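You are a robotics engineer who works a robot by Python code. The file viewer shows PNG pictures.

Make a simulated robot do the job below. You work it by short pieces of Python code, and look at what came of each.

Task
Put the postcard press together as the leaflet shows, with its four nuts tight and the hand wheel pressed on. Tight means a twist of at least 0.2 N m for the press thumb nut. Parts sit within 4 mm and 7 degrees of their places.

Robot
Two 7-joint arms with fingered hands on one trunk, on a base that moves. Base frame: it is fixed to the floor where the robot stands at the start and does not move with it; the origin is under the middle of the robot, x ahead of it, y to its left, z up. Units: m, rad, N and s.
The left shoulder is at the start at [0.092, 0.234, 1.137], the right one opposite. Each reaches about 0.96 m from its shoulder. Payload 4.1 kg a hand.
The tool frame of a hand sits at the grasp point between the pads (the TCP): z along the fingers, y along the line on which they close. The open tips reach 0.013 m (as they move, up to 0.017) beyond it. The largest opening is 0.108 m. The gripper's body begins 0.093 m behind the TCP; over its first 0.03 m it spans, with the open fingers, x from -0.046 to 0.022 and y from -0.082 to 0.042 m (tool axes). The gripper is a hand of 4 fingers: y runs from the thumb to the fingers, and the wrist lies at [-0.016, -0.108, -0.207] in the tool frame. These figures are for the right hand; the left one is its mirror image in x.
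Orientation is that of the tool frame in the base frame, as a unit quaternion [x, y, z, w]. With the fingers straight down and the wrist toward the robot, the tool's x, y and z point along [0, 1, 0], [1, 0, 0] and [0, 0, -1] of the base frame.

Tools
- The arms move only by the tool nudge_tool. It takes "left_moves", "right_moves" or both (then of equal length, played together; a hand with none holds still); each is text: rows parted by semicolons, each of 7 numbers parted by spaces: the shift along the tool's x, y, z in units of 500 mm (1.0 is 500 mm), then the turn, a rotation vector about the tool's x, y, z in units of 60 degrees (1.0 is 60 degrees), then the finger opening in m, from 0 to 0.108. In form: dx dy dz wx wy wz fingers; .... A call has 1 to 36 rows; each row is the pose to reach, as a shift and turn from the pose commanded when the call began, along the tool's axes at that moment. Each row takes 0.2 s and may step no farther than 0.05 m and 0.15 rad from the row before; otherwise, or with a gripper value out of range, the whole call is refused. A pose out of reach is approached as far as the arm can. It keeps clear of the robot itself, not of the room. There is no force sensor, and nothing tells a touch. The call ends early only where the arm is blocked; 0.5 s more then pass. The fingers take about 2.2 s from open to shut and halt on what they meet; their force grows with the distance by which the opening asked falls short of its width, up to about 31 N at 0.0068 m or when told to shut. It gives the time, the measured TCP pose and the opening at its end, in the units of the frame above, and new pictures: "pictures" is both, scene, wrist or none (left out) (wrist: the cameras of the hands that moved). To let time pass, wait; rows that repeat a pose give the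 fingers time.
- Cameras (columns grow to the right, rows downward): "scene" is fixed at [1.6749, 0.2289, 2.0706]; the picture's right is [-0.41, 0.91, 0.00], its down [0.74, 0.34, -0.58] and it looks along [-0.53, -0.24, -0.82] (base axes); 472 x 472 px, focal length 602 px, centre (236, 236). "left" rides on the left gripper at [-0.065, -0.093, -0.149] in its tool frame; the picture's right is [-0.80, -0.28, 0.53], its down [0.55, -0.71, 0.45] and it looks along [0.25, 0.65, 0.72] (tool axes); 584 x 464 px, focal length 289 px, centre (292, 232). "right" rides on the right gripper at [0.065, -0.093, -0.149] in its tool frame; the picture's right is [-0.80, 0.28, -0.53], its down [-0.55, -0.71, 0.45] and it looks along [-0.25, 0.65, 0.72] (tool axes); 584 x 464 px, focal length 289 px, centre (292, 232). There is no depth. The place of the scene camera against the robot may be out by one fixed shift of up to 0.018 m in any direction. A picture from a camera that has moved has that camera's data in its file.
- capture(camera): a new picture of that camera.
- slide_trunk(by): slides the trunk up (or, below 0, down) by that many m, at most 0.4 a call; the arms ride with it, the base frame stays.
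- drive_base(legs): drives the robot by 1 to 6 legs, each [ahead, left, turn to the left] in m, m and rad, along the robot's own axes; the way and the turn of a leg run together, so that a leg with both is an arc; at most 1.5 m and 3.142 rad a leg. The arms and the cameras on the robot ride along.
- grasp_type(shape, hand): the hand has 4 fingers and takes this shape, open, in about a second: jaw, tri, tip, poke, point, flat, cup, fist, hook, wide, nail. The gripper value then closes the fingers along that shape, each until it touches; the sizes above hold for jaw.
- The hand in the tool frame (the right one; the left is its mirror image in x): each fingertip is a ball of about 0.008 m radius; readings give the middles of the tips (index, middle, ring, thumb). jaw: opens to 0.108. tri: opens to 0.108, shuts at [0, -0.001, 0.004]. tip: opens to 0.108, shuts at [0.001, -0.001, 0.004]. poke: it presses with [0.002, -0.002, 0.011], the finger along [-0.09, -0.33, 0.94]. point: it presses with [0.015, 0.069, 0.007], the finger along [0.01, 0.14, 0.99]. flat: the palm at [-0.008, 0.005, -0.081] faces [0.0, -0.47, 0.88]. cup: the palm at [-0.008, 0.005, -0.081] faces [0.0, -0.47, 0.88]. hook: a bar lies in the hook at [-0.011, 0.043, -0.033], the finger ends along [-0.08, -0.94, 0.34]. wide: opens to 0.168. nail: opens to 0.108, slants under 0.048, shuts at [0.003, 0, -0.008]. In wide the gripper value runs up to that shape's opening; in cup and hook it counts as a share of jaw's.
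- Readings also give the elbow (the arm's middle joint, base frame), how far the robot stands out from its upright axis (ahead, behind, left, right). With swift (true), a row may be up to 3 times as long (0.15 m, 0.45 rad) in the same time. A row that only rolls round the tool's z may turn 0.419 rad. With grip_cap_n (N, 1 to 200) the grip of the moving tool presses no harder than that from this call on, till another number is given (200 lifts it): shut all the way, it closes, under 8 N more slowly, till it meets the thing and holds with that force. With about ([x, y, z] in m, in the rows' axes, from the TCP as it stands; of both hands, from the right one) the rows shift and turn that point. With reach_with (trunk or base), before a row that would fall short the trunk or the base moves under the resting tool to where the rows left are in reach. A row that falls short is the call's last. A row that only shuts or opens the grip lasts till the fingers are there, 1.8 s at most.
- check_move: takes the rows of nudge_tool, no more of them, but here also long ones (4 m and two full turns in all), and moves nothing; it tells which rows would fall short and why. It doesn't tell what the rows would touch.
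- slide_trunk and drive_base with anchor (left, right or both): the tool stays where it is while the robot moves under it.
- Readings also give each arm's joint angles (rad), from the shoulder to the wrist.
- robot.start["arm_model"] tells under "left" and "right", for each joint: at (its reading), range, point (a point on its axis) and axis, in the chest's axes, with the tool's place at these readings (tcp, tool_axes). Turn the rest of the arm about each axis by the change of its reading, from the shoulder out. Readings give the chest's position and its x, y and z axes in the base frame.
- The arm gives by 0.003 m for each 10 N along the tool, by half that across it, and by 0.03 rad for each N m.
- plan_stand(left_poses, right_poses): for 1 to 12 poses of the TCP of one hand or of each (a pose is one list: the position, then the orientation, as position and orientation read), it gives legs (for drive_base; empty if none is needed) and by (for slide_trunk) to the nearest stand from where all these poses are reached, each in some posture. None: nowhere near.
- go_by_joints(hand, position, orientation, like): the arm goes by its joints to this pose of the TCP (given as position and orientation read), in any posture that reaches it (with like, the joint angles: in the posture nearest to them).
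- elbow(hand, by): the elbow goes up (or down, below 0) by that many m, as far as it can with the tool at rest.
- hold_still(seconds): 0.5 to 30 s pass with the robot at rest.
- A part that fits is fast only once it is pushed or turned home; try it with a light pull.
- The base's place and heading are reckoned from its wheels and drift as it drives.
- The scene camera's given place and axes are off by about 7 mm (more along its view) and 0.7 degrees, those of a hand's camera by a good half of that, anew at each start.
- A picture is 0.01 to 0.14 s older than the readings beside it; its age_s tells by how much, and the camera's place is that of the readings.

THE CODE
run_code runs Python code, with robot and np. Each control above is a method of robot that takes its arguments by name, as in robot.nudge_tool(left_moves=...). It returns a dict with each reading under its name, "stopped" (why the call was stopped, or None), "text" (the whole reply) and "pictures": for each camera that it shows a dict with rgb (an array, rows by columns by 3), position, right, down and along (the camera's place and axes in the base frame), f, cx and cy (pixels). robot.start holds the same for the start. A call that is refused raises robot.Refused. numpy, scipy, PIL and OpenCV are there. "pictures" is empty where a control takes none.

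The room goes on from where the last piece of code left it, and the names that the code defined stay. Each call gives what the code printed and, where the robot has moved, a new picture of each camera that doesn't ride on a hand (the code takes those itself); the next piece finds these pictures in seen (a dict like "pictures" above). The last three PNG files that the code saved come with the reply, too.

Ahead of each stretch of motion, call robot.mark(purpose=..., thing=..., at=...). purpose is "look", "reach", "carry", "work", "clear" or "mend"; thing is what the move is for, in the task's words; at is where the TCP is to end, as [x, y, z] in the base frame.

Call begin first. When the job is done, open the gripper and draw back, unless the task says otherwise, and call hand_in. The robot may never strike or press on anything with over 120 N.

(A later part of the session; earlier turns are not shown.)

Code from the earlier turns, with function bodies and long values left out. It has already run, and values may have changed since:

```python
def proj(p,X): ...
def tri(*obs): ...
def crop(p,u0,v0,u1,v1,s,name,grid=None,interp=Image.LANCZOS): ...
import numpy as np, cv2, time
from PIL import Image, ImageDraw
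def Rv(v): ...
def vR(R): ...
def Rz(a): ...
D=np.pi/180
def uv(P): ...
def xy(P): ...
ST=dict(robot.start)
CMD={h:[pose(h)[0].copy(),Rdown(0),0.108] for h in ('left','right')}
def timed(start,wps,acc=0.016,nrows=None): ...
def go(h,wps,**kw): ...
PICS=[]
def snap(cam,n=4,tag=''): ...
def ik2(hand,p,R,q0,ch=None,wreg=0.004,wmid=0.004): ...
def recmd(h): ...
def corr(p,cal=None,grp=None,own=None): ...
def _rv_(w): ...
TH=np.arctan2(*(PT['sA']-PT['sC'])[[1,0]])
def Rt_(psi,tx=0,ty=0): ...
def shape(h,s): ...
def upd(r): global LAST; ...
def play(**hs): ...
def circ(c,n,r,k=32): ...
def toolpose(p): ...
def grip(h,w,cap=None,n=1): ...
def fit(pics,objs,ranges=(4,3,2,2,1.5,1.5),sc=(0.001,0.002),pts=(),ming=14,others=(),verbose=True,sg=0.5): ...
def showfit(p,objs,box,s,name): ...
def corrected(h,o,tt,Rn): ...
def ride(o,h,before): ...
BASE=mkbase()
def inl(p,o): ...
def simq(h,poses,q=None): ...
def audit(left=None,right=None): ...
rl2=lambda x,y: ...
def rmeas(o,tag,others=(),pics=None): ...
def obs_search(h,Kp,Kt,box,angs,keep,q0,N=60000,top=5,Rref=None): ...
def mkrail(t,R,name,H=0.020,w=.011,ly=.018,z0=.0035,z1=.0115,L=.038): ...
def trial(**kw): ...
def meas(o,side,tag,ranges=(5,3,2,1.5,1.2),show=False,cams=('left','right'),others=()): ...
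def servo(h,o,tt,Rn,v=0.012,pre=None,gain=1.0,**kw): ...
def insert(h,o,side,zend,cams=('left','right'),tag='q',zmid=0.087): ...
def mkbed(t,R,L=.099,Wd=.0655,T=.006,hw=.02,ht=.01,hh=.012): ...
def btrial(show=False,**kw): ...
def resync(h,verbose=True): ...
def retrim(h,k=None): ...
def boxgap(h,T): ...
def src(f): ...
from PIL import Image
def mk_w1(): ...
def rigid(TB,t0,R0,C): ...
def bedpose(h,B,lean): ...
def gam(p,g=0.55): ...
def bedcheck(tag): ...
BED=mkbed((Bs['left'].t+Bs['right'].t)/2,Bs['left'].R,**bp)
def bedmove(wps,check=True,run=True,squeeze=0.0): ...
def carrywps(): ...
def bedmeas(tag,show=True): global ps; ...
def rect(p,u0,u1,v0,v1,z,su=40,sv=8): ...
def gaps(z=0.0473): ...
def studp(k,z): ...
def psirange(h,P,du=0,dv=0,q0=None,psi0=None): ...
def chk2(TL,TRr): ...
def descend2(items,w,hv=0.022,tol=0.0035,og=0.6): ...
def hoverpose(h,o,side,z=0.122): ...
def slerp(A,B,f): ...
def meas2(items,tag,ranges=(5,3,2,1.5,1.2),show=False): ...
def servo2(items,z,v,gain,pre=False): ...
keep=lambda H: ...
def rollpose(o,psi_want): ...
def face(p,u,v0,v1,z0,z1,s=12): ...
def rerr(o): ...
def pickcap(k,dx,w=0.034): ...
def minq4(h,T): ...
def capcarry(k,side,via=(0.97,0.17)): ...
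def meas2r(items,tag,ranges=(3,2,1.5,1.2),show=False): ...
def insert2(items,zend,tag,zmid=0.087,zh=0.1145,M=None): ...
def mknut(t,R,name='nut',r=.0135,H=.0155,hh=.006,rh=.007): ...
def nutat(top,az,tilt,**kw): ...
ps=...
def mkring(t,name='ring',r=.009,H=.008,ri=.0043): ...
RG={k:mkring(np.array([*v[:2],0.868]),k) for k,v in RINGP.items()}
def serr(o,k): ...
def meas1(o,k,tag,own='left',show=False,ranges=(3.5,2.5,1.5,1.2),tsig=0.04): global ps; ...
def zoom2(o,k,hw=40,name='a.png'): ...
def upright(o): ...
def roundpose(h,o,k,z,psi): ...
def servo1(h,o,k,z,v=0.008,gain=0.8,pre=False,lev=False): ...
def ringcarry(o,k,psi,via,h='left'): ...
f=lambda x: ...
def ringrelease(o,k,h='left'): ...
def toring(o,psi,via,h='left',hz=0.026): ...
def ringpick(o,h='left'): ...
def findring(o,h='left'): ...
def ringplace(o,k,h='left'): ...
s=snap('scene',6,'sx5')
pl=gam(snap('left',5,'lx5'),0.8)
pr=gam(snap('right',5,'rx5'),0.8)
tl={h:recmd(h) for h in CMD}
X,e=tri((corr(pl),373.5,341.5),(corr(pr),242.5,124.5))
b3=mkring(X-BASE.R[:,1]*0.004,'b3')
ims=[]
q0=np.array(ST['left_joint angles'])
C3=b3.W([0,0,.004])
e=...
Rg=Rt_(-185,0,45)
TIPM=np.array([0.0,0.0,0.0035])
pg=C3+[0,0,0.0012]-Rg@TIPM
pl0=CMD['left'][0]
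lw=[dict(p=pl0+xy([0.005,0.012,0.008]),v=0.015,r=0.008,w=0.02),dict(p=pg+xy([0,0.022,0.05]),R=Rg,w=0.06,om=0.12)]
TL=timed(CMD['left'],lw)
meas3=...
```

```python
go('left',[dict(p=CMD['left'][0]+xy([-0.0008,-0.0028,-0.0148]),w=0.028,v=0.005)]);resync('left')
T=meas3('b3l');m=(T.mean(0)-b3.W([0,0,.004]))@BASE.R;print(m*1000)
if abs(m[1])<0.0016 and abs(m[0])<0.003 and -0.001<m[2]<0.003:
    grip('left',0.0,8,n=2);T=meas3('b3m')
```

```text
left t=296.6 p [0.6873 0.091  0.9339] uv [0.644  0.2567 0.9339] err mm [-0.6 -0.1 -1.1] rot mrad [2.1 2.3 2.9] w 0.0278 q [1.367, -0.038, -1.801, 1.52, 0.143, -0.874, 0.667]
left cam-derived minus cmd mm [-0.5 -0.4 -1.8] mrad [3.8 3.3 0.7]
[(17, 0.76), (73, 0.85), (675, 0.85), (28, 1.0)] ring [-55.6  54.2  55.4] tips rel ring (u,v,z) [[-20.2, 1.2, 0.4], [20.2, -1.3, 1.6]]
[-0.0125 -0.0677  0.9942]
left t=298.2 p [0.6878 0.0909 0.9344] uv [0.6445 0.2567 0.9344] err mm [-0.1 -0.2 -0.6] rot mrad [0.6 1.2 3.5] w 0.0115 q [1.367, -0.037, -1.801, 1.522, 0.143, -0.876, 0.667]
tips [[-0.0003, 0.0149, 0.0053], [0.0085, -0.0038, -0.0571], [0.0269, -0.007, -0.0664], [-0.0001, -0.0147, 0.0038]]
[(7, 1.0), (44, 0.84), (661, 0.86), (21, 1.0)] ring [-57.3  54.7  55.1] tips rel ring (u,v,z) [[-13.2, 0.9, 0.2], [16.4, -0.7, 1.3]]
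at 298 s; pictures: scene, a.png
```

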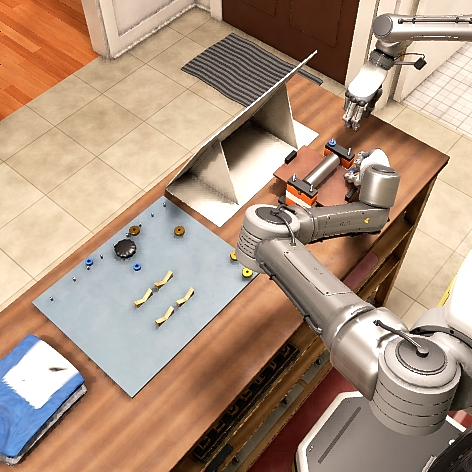

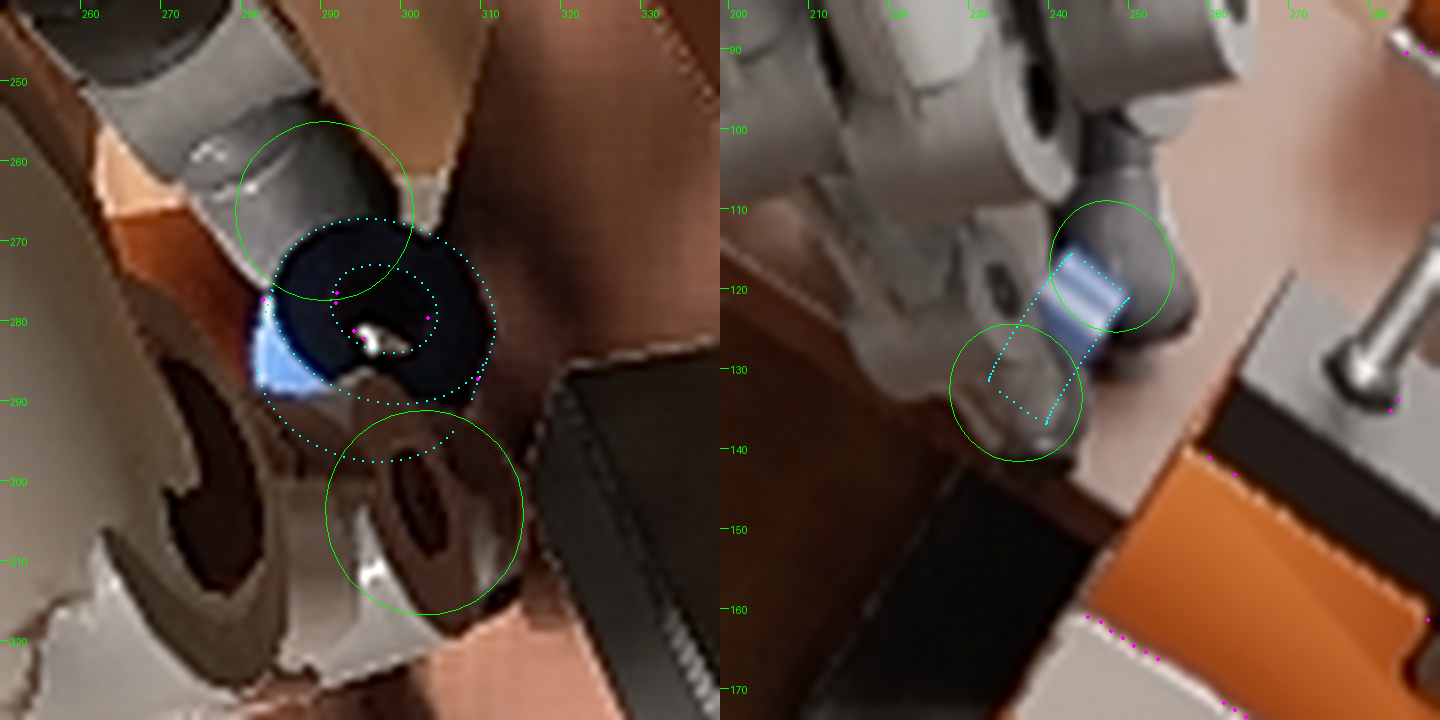

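```python
t,R=recmd('left');Rp=Rt_(-125,0,-45);ax=Rp@R.T@b3.R[:,2];print(uv(ax))
Rn=Rv(np.cross(ax,[0,0,1]))@Rp@R.T@b3.R
b3.circs=mkring(b3.t).circs
pL,RL=corrected('left',b3,studp('C',0.117),Rn);pl0,Rl0=CMD['left'][:2]
lw=[dict(p=pl0+xy([0,0.004,0.04]),v=0.012,r=0.012),dict(p=np.array([*(0.5*(pl0+pL))[:2],pL[2]+0.014]),R=slerp(Rl0,RL,0.35),r=0.015,om=0.12),dict(p=pL+[0,0,0.009],R=RL,r=0.005,om=0.12),dict(p=pL,v=0.008)]
TL=timed(CMD['left'],lw);audit(TL,None);print(minq4('left',TL),boxgap('left',TL),[x[0].round(2) for x in simq('left',TL)[::4]])
if chk2(TL,[tuple(CMD['right'])]):
    robot.mark(purpose='carry',thing='second blue ring',at=studp('C',0.095).tolist())
    b=recmd('left');play(left=TL);ride(b3,'left',b);resync('left');print(ST['left_fingertips'],ST['left_width'])
    meas1(b3,'C','b3n',tsig=0.08,show=True,ranges=(5,3.5,2.5,1.5,1.2))
    crop(ps[1],220,30,440,220,4.5,'b.png',grid=20)
```

```text
[-0.0049 -0.0034  1.    ]
left ik err 0.0000 margin 0.37 end q [ 1.13  0.06 -1.25  1.41  0.91 -0.62  1.24] leaflet gap 0.102
right ik err 0.0000 margin 0.54 end q [ 0.69  1.25 -0.71  1.37  2.03 -1.34 -1.37] leaflet gap 0.099
arm gap 0.052
1.4091267532394958 0.1043418897967625 [array([ 1.37, -0.03, -1.78,  1.53,  0.16, -0.88,  0.63]), array([ 1.37,  0.01, -1.63,  1.59,  0.33, -0.91,  0.63]), array([ 1.34,  0.04, -1.46,  1.55,  0.57, -0.84,  0.76]), array([ 1.26,  0.06, -1.36,  1.5 ,  0.73, -0.77,  0.94]), array([ 1.17,  0.06, -1.27,  1.44,  0.87, -0.68,  1.14])]
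20 rows every row is in reach

left t=302.8 p [0.6641 0.0631 0.9975] uv [0.6284 0.2239 0.9975] err mm [ 1.  -0.5 -1.1] rot mrad [-1.  -0.8 -0.4] w 0.0151 q [1.056, 0.033, -1.161, 1.431, 0.874, -0.712, 1.169]
left cam-derived minus cmd mm [ 0.5  1.5 -0.4] mrad [-0.2  0.1  1.4]
[[-0.0014, 0.0148, 0.0034], [0.0091, -0.0042, -0.0588], [0.0282, -0.0065, -0.0671], [-0.0002, -0.0154, 0.0028]] 0.0151
b3n [(112, 0.81), (66, 0.94), (498, 0.81), (71, 0.93)] rel stud [  2.4   0.4 118.6] tilt [1.  0.9] [0.6996 0.2002 0.8747]
at 303 s; pictures: scene, a.png, b.png
```

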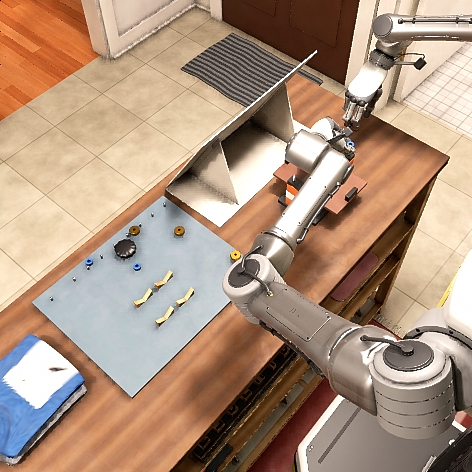

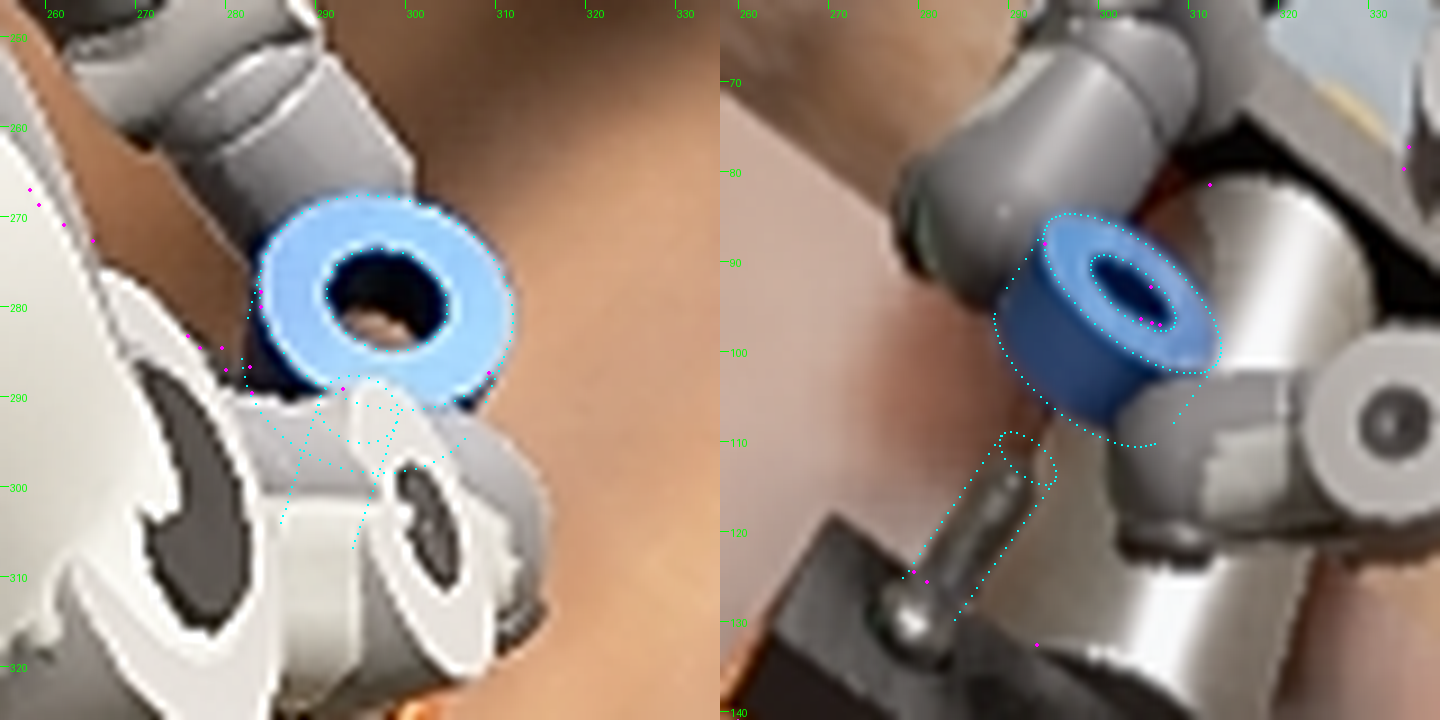

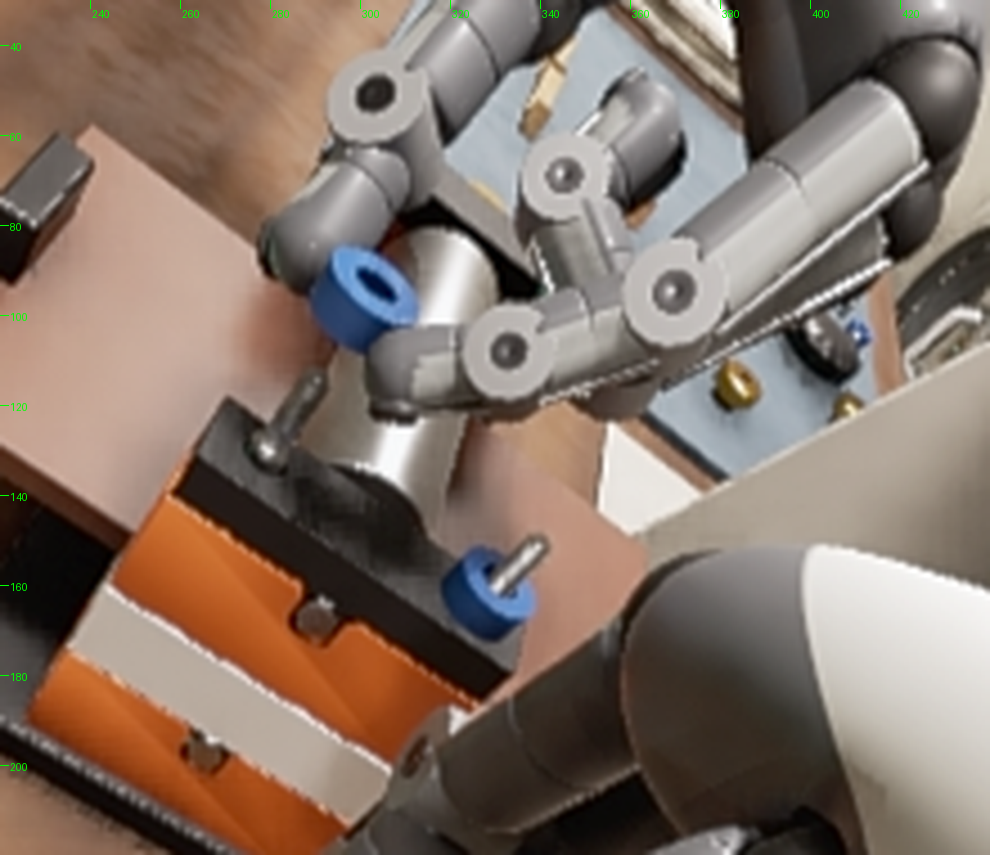

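```python
for i in range(2):
    servo1('left',b3,'C',0.1115,v=0.008,gain=0.9 if i==0 else 0.7);meas1(b3,'C','b3o',tsig=0.04,show=True);q,tl=serr(b3,'C')
    if np.hypot(*q[:2])<0.0011: break
if b3.good and np.hypot(*q[:2])<0.0012:
    servo1('left',b3,'C',0.0945,v=0.005,gain=0.5,pre=True);meas1(b3,'C','b3p',tsig=0.1,ranges=(5,3.5,2.5,1.5,1.2));zoom2(b3,'C',name='b.png')
```

```text
left t=303.8 p [0.6606 0.0639 0.9929] uv [0.6248 0.2238 0.9929] err mm [-0.4  0.   1.4] rot mrad [-1.  -0.8 -0.4] w 0.0151 q [1.052, 0.023, -1.166, 1.41, 0.873, -0.7, 1.159]
b3o [(114, 0.82), (64, 0.95), (506, 0.78), (70, 0.91)] rel stud [ -0.7  -0.1 112.3] tilt [1.3 1.3] [0.6996 0.2005 0.8748]
left t=305.5 p [0.6617 0.0649 0.9736] uv [0.6256 0.2251 0.9736] err mm [ 0.4  1.1 -0.1] rot mrad [-3.7 -2.4  0.8] w 0.0152 q [1.031, 0.014, -1.18, 1.384, 0.867, -0.674, 1.14]
b3p [(62, 0.85), (61, 0.97), (437, 0.73), (72, 0.85)] rel stud [ 0.7  0.  94.5] tilt [1.7 1.5] [0.6989 0.2003 0.8748]
at 306 s; pictures: scene, a.png, b.png
```

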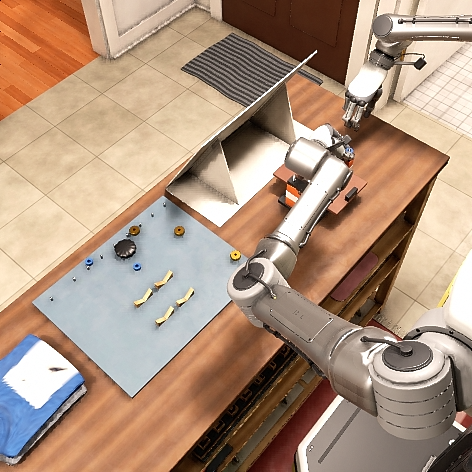

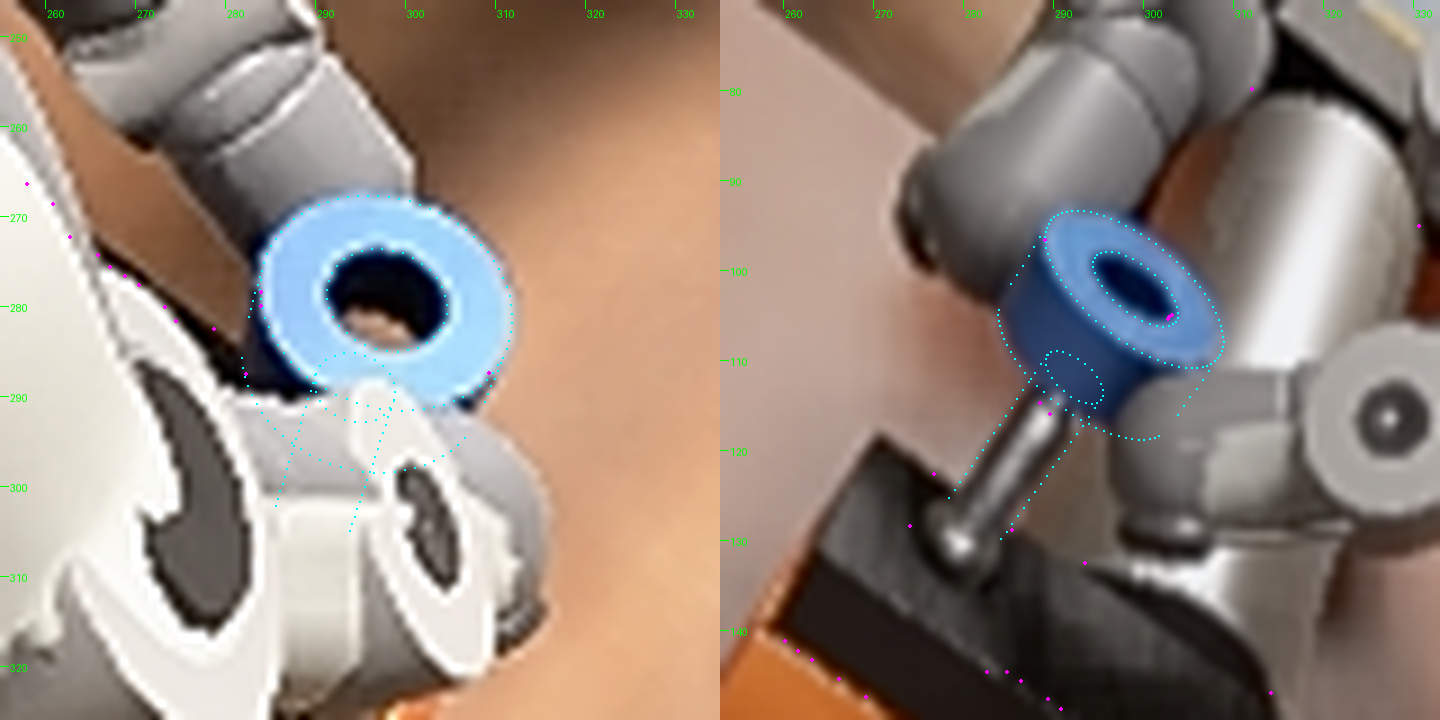

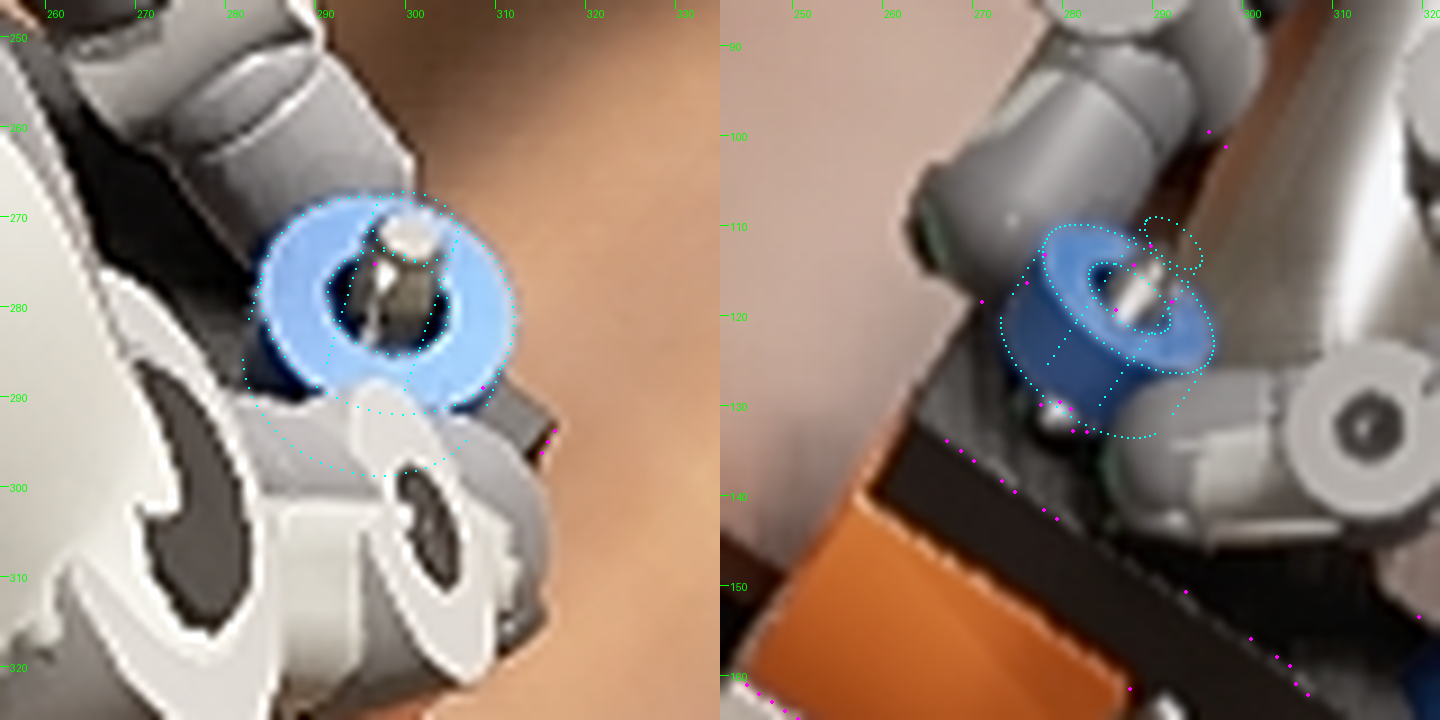

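```python
okk=ringrelease(b3,'C');print(okk)
if okk:
    b2=RG['b2'];Rg=Rt_(-165);pl0,Rl0=CMD['left'][:2];ppre=b2.t+Rg@[0.0016,0,0]+[0,0,0.055]
    lw=[dict(p=pl0+xy([0.004,-0.002,0.04]),v=0.018,r=0.015),dict(p=xy([0.8,0.21,1.025]),R=slerp(Rl0,Rg,0.5),r=0.05),dict(p=xy([1.03,0.16,1.0]),R=Rg,r=0.06,w=0.06),dict(p=ppre,R=Rg,w=0.08)]
    TL=timed(CMD['left'],lw);audit(TL,None);print(minq4('left',TL),boxgap('left',TL))
    if minq4('left',TL)>0.85 and chk2(TL,[tuple(CMD['right'])]):
        robot.mark(purpose='reach',thing='third blue ring',at=b2.t.tolist())
        play(left=TL);shape('left','nail');retrim('left')
        p=gam(snap('left',4,'lb2'),0.8);b2.sig=np.array([.003,.003,.0007,1e-4,1e-4,1e-4]);fit([p],[b2],sc=(1e-5,1e-5));crop(p,150,100,584,464,2.3,'b.png',grid=20)
```

```text
left t=307.1 p [0.6617 0.064  0.9735] uv [0.6258 0.2242 0.9735] err mm [ 0.4  0.2 -0.2] rot mrad [-1.3 -1.5  0.4] w 0.0284 q [1.031, 0.014, -1.18, 1.382, 0.869, -0.672, 1.138]
tips [[0.0008, 0.0228, 0.0035], [0.0094, -0.0062, -0.0542], [0.0267, -0.0063, -0.0607], [0.0011, -0.0222, 0.0025]]
b3r [(34, 0.74), (80, 0.91), (431, 0.75), (77, 0.95)] rel stud [ 0.5  0.9 86.9] tilt [0.2 0.6] [0.6984 0.1996 0.875 ]
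True
left ik err 0.0001 margin 0.43 end q [ 1.12  0.71 -1.09  1.1   1.83 -1.02 -0.91] leaflet gap 0.076
right ik err 0.0000 margin 0.54 end q [ 0.7   1.26 -0.72  1.38  2.04 -1.34 -1.37] leaflet gap 0.099
arm gap 0.052
1.098172296824109 0.06594794714592109
19 rows every row is in reach

left t=311.4 p [ 1.1299 -0.2771  0.9193] uv [1.1634 0.0083 0.9193] err mm [-3.4 -1.7 -3.7] rot mrad [ 7.1 -1.4 -2.9] w 0.0811 q [1.129, 0.707, -1.129, 1.098, 1.859, -1.0, -0.92]
left nail 0.102 [[-0.0002, 0.0561, 0.0047], [0.0102, -0.0042, -0.0514], [0.0267, -0.0063, -0.0607], [0.007, -0.0604, 0.0021]]
   lb2 b2 98 med|r| 0.11 in 0.96;
   b2 t [1.1668 0.0116 0.8675] moved [ 0.9 -0.8 -0.5 -0.   0.   0. ] sd [0.2 0.2 0.6 0.1 0.1 0.1]
   own lb2 [-0.  0.  0. -0.  0. -0.]
at 312 s; pictures: scene, a.png, b.png
```

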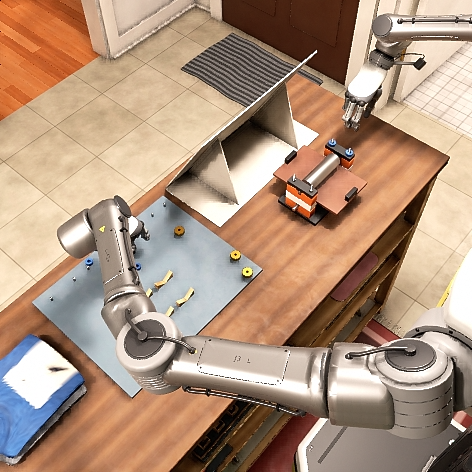

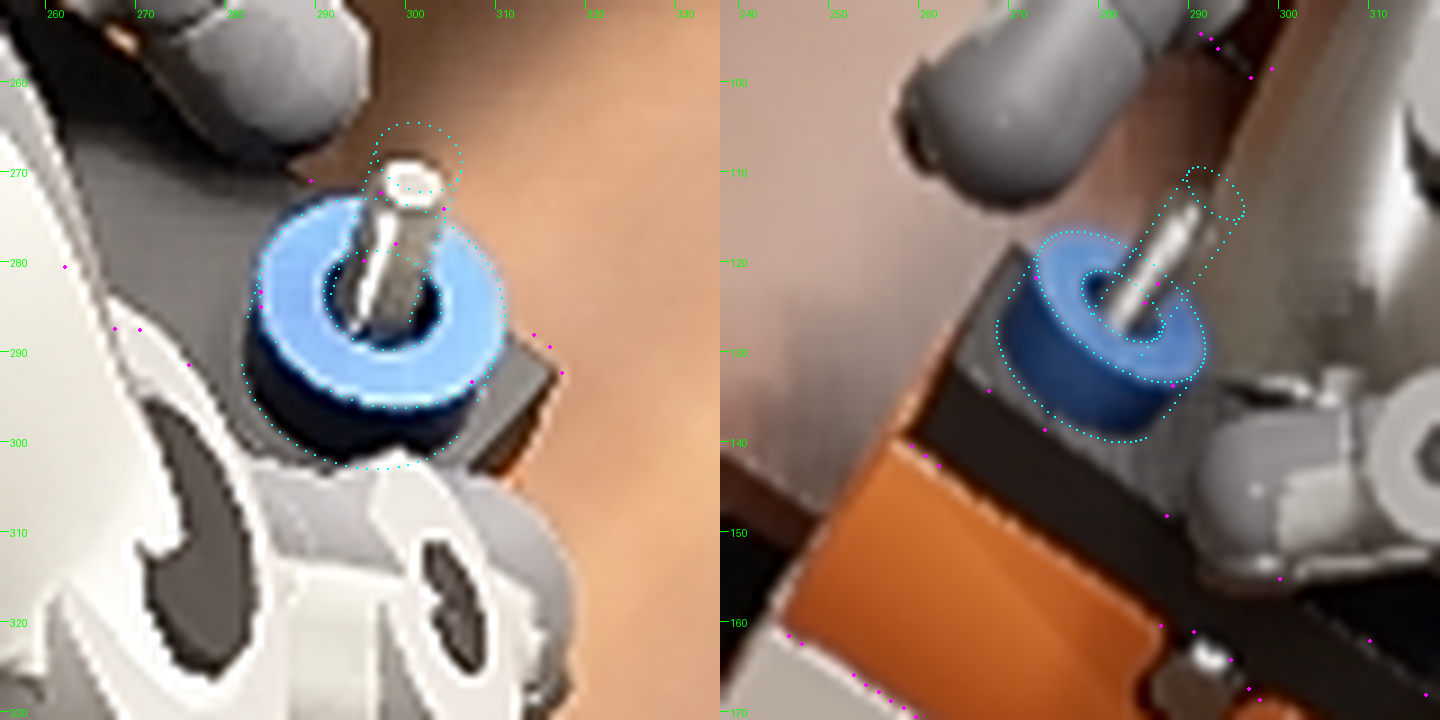

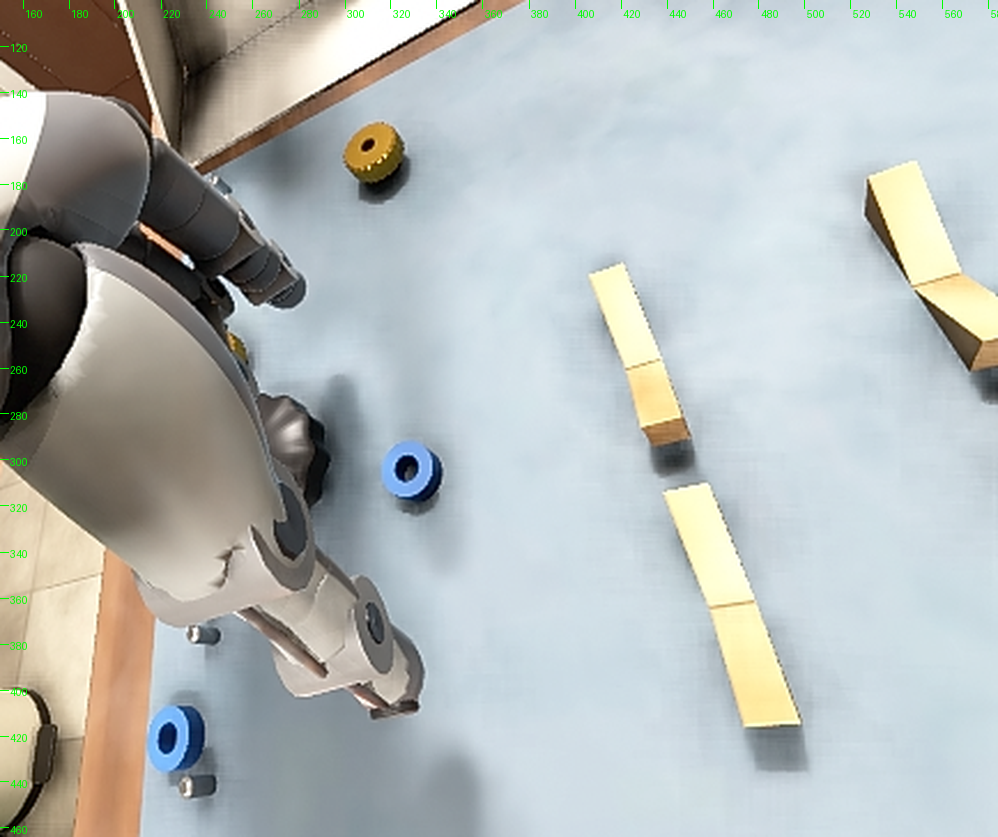

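```python
def ringpick(o,h='left',depth=-0.0016):
    t,R=toolpose(PICS[-1]);it=(o.t-t)@R;d=R@(it-[-0.0017,0.0006,depth]);d[:2]*=0.8
    p0=CMD[h][0];go(h,[dict(p=p0+d*[1,1,0.4],v=0.01,r=0.004),dict(p=p0+d,v=0.006)]);resync(h)
    p=gam(snap(h,3,h[0]+o.name+'c'),0.8);fit([p],[o],sc=(1e-5,1e-5),verbose=False);t,R=toolpose(p);it=(o.t-t)@R;print(inl(p,o),(it*1000).round(1),ST[h+'_fingertips'])
    if not(abs(it[0]+0.0017)<0.002 and abs(it[1])<0.0045 and it[2]<0.002): showfit(p,[o],(240,210,340,330),7,'c.png');return False
    grip(h,0.0,5,n=2)
    p=gam(snap(h,3,h[0]+o.name+'d'),0.8);fit([p],[o],sc=(1e-5,1e-5),verbose=False);t,R=toolpose(p);it=(o.t-t)@R;print(inl(p,o),(it*1000).round(1))
    showfit(p,[o],(240,210,340,330),7,'c.png');return True
t,R=recmd('left');off=(CMD['left'][0]-t)*0.7
go('left',[dict(p=b2.t+off+Rg@[0.0016,0,0]+[0,0,0.024],w=0.028,v=0.008)]);resync('left')
p=gam(snap('left',4,'lb2b'),0.8);fit([p],[b2],sc=(1e-5,1e-5))
print(ringpick(b2))
```

```text
left t=314.2 p [ 1.1354 -0.2776  0.892 ] uv [1.1688 0.0091 0.892 ] err mm [ 0.3 -1.3 -0.8] rot mrad [ 5.4  0.1 -0.1] w 0.0349 q [1.117, 0.689, -1.155, 1.054, 1.883, -0.976, -0.967]
left cam-derived minus cmd mm [ 0.2  0.2 -1.1] mrad [4.7 0.2 0.9]
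   lb2b b2 98 med|r| 0.12 in 0.94;
   b2 t [1.1657 0.0112 0.867 ] moved [-1.  -0.4 -0.5 -0.  -0.   0. ] sd [0.2 0.3 0.5 0.1 0.1 0.1]
   own lb2b [ 0.  0.  0. -0.  0.  0.]
left t=315.6 p [ 1.133  -0.2785  0.8681] uv [1.1667 0.0077 0.8681] err mm [-0.6 -1.9  1.6] rot mrad [ 4.   1.5 -0.1] w 0.0282 q [1.094, 0.641, -1.14, 0.977, 1.878, -0.974, -1.021]
left cam-derived minus cmd mm [-0.6  0.6  2.5] mrad [3.2 2.7 0.2]
(92, np.float64(0.967391304347826)) [-1.8  0.2  2.1] [[-0.0015, 0.0221, -0.0075], [0.0095, -0.0042, -0.0512], [0.0279, -0.0081, -0.0603], [-0.0004, -0.0219, -0.0094]]
False
at 316 s; pictures: scene, c.png
```

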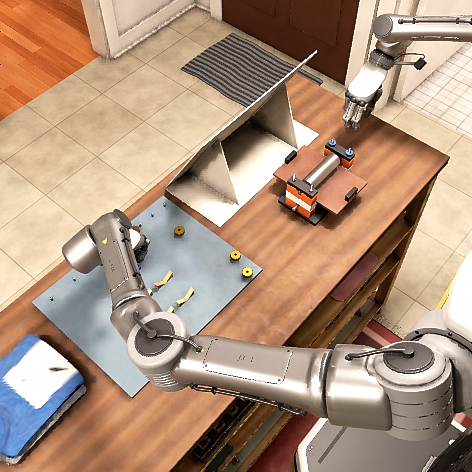

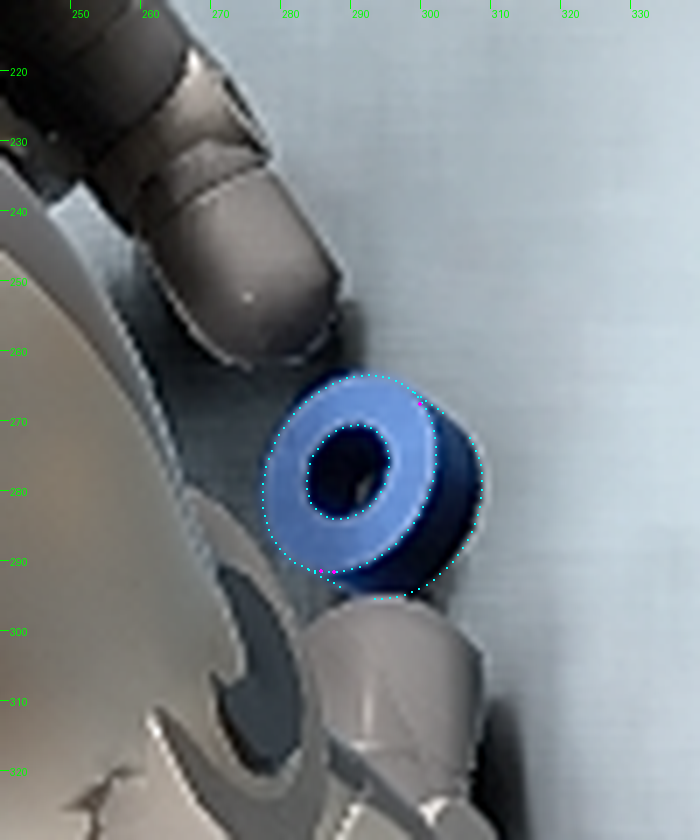

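```python
pz=CMD['left'][0]+[0,0,0.002]
play(left=[(pz,CMD['left'][1],0.028),(pz,CMD['left'][1],0.0),(pz,CMD['left'][1],0.0)],grip_cap_n=4);print(ST['left_fingertips'])
def inhand(o,tag,h='left',ts=.05):
    p=gam(snap(h,6,tag),0.8);o.sig=np.array([.001,.001,.001,ts,ts,1e-4]);fit([p],[o],ranges=(3,2,1.5,1.2),sc=(1e-5,1e-5),verbose=False);t,R=toolpose(p);c=corr(p)
    print(tag,ST['clock'] if 'clock' in ST else '',inl(p,o),((o.t-t)@R*1000).round(1),(R.T@o.R[:,2]/D).round(1)[:2],'top px',proj(c,o.W([0,0,o.H])).round(2),ST[h+'_width']);return p
p=inhand(b2,'b2a',ts=1e-4)
robot.mark(purpose='carry',thing='third blue ring',at=studp('B',0.09).tolist())
b=recmd('left');go('left',[dict(p=CMD['left'][0]+[0,0,0.012],v=0.006)],grip_cap_n=2);ride(b2,'left',b);print(ST['left_fingertips'])
p1=inhand(b2,'b2b');upd(robot.hold_still(seconds=1.5));p2=inhand(b2,'b2c');print(ST['left_fingertips'])
Image.fromarray(np.hstack([np.array(showfit(q,[b2],(260,245,320,305),9,'a.png')) for q in(p,p1,p2)])).save('a.png')
```

```text
left t=316.7 p [ 1.1332 -0.2796  0.8684] uv [1.1672 0.0066 0.8684] err mm [-0.4 -3.  -0.1] rot mrad [ 4.   1.5 -0.1] w 0.0128 q [1.096, 0.641, -1.138, 0.976, 1.878, -0.974, -1.021]
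[[-0.0022, 0.0164, -0.0082], [0.0095, -0.0042, -0.0512], [0.0279, -0.0081, -0.0603], [-0.0012, -0.0145, -0.0082]]
b2a 316.7 (59, np.float64(1.0)) [-3.5  1.   2.3] [-0.2  0.2] top px [291.62 274.96] 0.0128
left t=317.8 p [ 1.1341 -0.2766  0.8813] uv [1.1673 0.0098 0.8813] err mm [ 0.5 -0.   0.8] rot mrad [ 2.6 -2.8 -1.5] w 0.0156 q [1.101, 0.67, -1.143, 1.03, 1.869, -0.974, -0.983]
[[-0.0022, 0.0164, -0.0082], [0.009, -0.0042, -0.0547], [0.0263, -0.0074, -0.0642], [-0.0001, -0.015, -0.0095]]
b2b 317.8 (65, np.float64(0.9538461538461539)) [-3.3  1.1  2.2] [-1.2  1.5] top px [291.2  274.54] 0.0156
b2c 319.3 (66, np.float64(0.9090909090909091)) [-3.3  1.   2.1] [-1.3  2. ] top px [291.21 274.56] 0.0156
[[-0.0022, 0.0164, -0.0082], [0.009, -0.0042, -0.0547], [0.0263, -0.0074, -0.0642], [-0.0001, -0.015, -0.0095]]
at 319 s; pictures: scene, a.png
```

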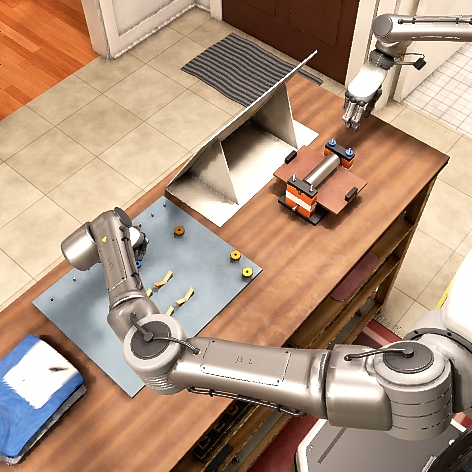

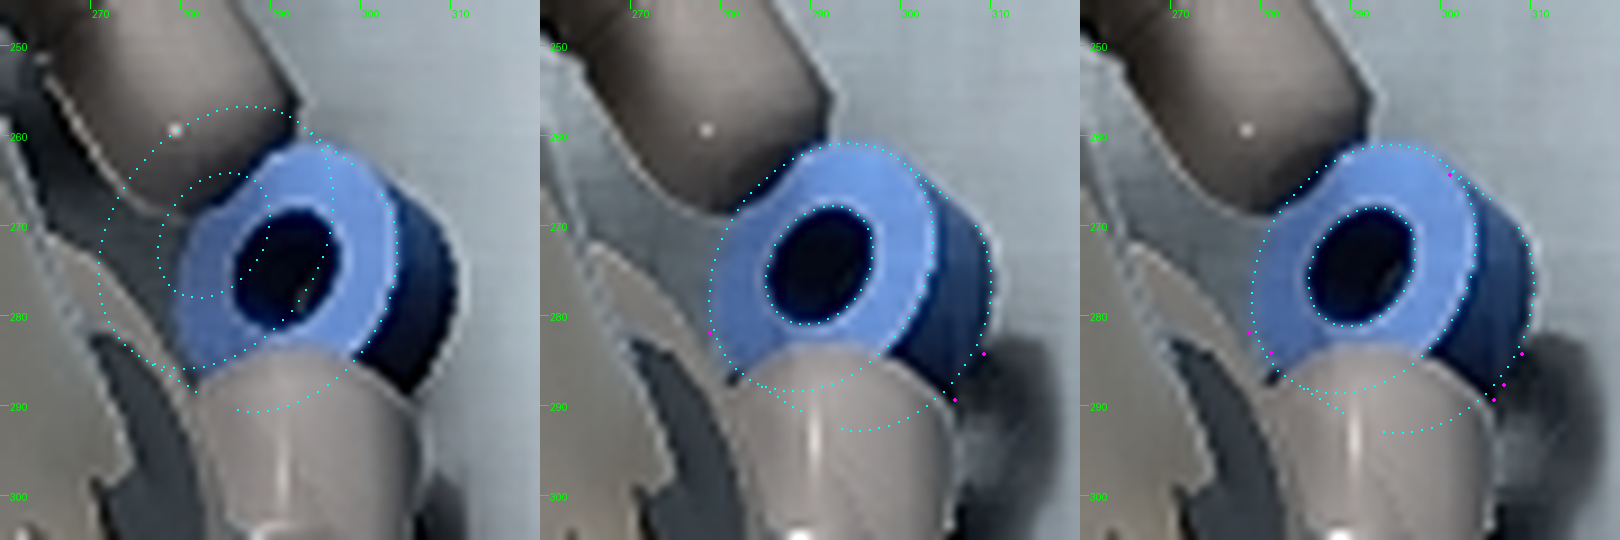

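```python
b2.R=upright(b2);ringcarry(b2,'B',-160,(0.98,0.16));print(ST['left_fingertips'],ST['left_width'])
okk=ST['left_width']>0.006 and ringplace(b2,'B');print(okk)
```

```text
min q4 1.03 box 0.053
16 rows; every row is in reach
left fingertips at the last pose, as now bent (base frame): [[0.778, -0.027, 1.003], [0.799, -0.036, 1.05], [0.804, -0.053, 1.059], [0.809, -0.025, 1.004]]
left t=322.9 p [ 0.7924 -0.0283  0.9947] uv [0.7752 0.1668 0.9947] err mm [-1.9 -2.  -0.4] rot mrad [-3.2  2.7 -5.2] w 0.0156 q [1.354, 0.316, -1.375, 1.604, 1.127, -0.855, 0.414]
left cam-derived minus cmd mm [-1.6  0.3 -2.4] mrad [-2.1  2.6 -3.4]
[[-0.0022, 0.0164, -0.0082], [0.009, -0.0042, -0.0547], [0.0263, -0.0074, -0.0642], [-0.0001, -0.015, -0.0095]] 0.0156
[108, 105, 59]
b2h [(892, 0.65), (59, 0.8), (659, 0.81), (38, 0.95)] rel stud [ -3.3  -3.8 117.6] tilt [-3.   2.7] [0.698  0.1995 0.874 ]
left t=323.8 p [ 0.7973 -0.0237  0.9911] uv [0.7788 0.1724 0.9911] err mm [-0.7  0.1  0.2] rot mrad [-0.3  0.   0.4] w 0.0156 q [1.344, 0.325, -1.379, 1.625, 1.108, -0.862, 0.436]
b2i [(1056, 0.84), (46, 0.63), (658, 0.81), (14, 0.71)] rel stud [ -5.3  -1.5 115.3] tilt [4.5 5. ] [0.6997 0.1994 0.8742]
False
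at 324 s; pictures: scene, a.png
```

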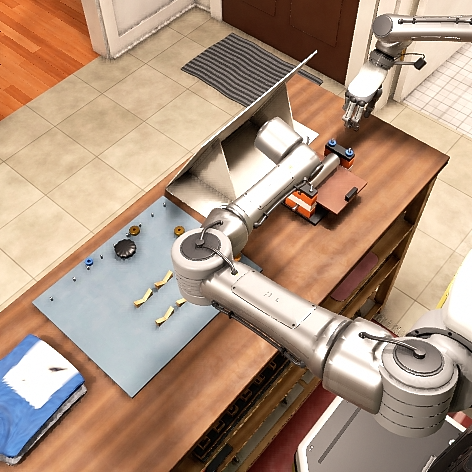

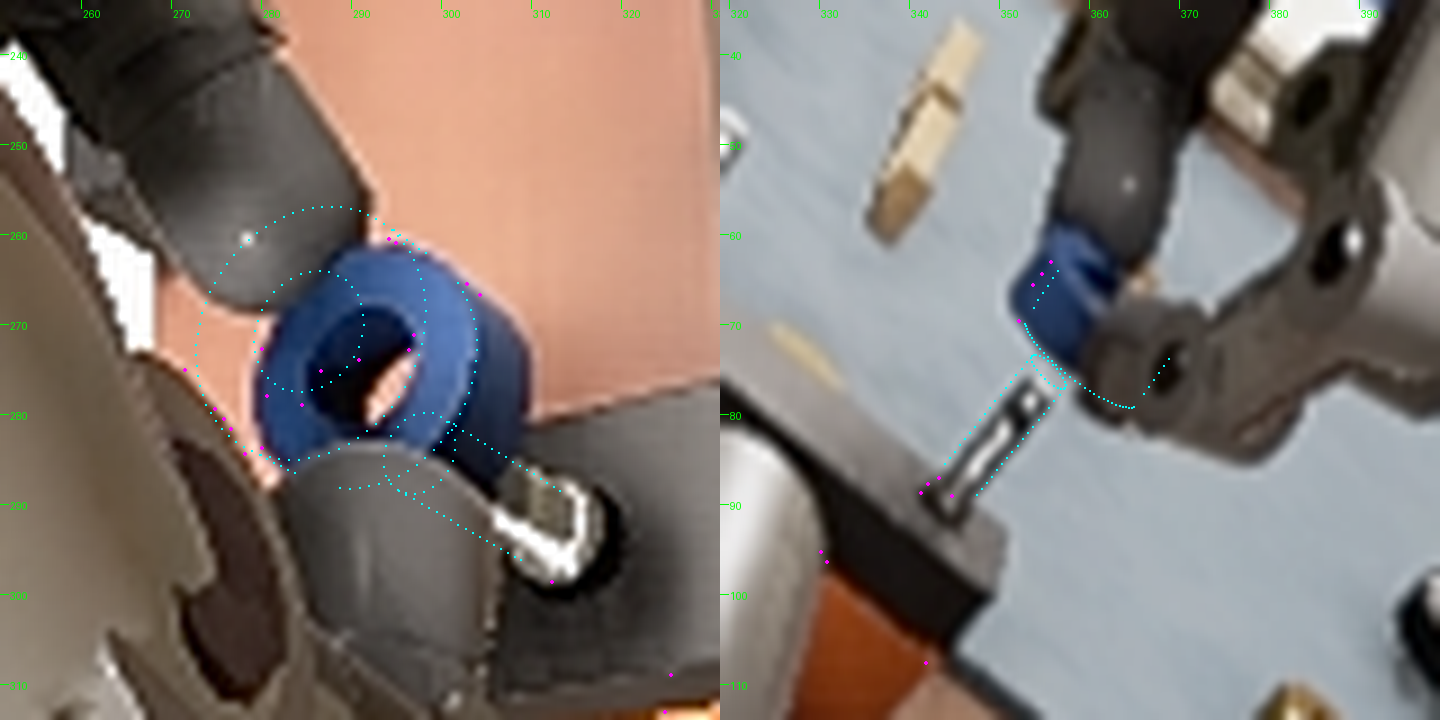

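```python
def bake(p):
    q=dict(p);o=p.get('own')
    if o is not None:
        q['position']=np.array(p['position'])+o[:3];G_=_rv_(o[3:])
        for k in('right','down','along'): q[k]=G_@np.array(p[k])
        q.pop('own')
    return q
def sethand(o,p):
    t,R=toolpose(p);o.tool=((o.t-t)@R,R.T@o.R)
def regpics(tag,others=(),n=5,g=0.8):
    tl={h:recmd(h) for h in CMD};pp=[gam(snap(c,n,c[0].upper()+tag),g) for c in('left','right')]
    for p in pp: p['tools']=tl
    BASE.t=xy([0.6996,0.1995,0.8742]);BASE.R=Rz(TH-0.2*D);BASE.sig=np.array([1e-4]*3+[1e-4,1e-4,1e-3])
    fit(pp,[BASE],ranges=(6,4,3,2,1.5),verbose=False,sc=(.002,.003),others=others);own=[(p['own']*1000).round(1).tolist() for p in pp]
    pp=[bake(p) for p in pp];tl={h:toolpose(p) for h,p in zip(('left','right'),pp)}
    for p in pp: p['tools']=tl
    return pp,own
def measH(o,k,tag,h='left',show=False,ranges=(2.5,1.5,1.2),tsig=0.03,psig=0.001):
    global ps
    ps,own=regpics(tag,others=[o]);t,R=toolpose(ps[h=='right']);o.t=t+R@o.tool[0];o.R=R@o.tool[1];o.sig=np.array([psig]*3+[tsig,tsig,1e-4])
    fit(ps,[BASE,o],ranges=ranges,verbose=False,sc=(.0006,.001));q,tl_=serr(o,k);po=ps[h=='right'];t0=o.tool[0]
    o.good=inl(po,o)[1]>0.7 and inl(po,o)[0]>20 and inl(po,BASE)[1]>0.65
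    if o.good: sethand(o,po)
    print(tag,[(inl(p,x)[0],float(round(inl(p,x)[1],2))) for p in ps for x in(BASE,o)],'rel stud',(q*1000).round(1),'tilt',((BASE.R.T@o.R)[:2,2]/D).round(1),'slip',((o.tool[0]-t0)*1000).round(1))
    if show or not o.good: zoom2(o,k)
    return ps
def ringplace(o,k,h='left',zend=0.0905):
    measH(o,k,o.name+'h',h,show=True)
    for i in range(3):
        q,tl=serr(o,k)
        if not o.good: return False
        if np.hypot(*q[:2])<0.0011: break
        servo1(h,o,k,0.1125,v=0.008,gain=0.9 if i==0 else 0.7);measH(o,k,o.name+'i',h,show=True)
    q,tl=serr(o,k)
    if not(o.good and np.hypot(*q[:2])<0.0012): return False
    servo1(h,o,k,zend,v=0.006,gain=0.5,pre=True);measH(o,k,o.name+'j',h,tsig=0.1,psig=0.002,ranges=(4,2.5,1.5,1.2));zoom2(o,k,name='b.png')
    q,tl=serr(o,k);return np.hypot(*q[:2])<0.002 and q[2]<0.095
b2.tool=(np.array([-0.0033,0.001,0.0021]),np.diag([1.,-1,-1]))
okk=ringplace(b2,'B');print(okk)
```

```text
b2h [(1053, 0.84), (65, 0.95), (668, 0.81), (49, 0.69)] rel stud [ -1.4   3.1 114.4] tilt [0.6 0.2] slip [-0.4 -0.5 -1. ]
left t=324.3 p [ 0.7976 -0.0288  0.989 ] uv [0.7803 0.1675 0.989 ] err mm [-1. -2. -0.] rot mrad [ 1.2 -1.3  3.2] w 0.0156 q [1.344, 0.326, -1.379, 1.616, 1.117, -0.859, 0.424]
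b2i [(1052, 0.83), (65, 0.92), (663, 0.82), (49, 0.69)] rel stud [  0.6  -0.6 113. ] tilt [0.6 0.3] slip [0.1 0.1 0.1]
left t=325.5 p [ 0.7987 -0.0274  0.9657] uv [0.7811 0.1692 0.9657] err mm [ 0.4 -0.9 -0.9] rot mrad [-0.1 -2.8  3.2] w 0.0151 q [1.309, 0.312, -1.4, 1.595, 1.08, -0.834, 0.422]
b2j [(995, 0.84), (55, 0.84), (634, 0.8), (46, 0.63)] rel stud [-0.4  0.3 89.3] tilt [3.9 9. ] slip [0.2 1.  0. ]
True
at 325 s; pictures: scene, a.png, b.png
```

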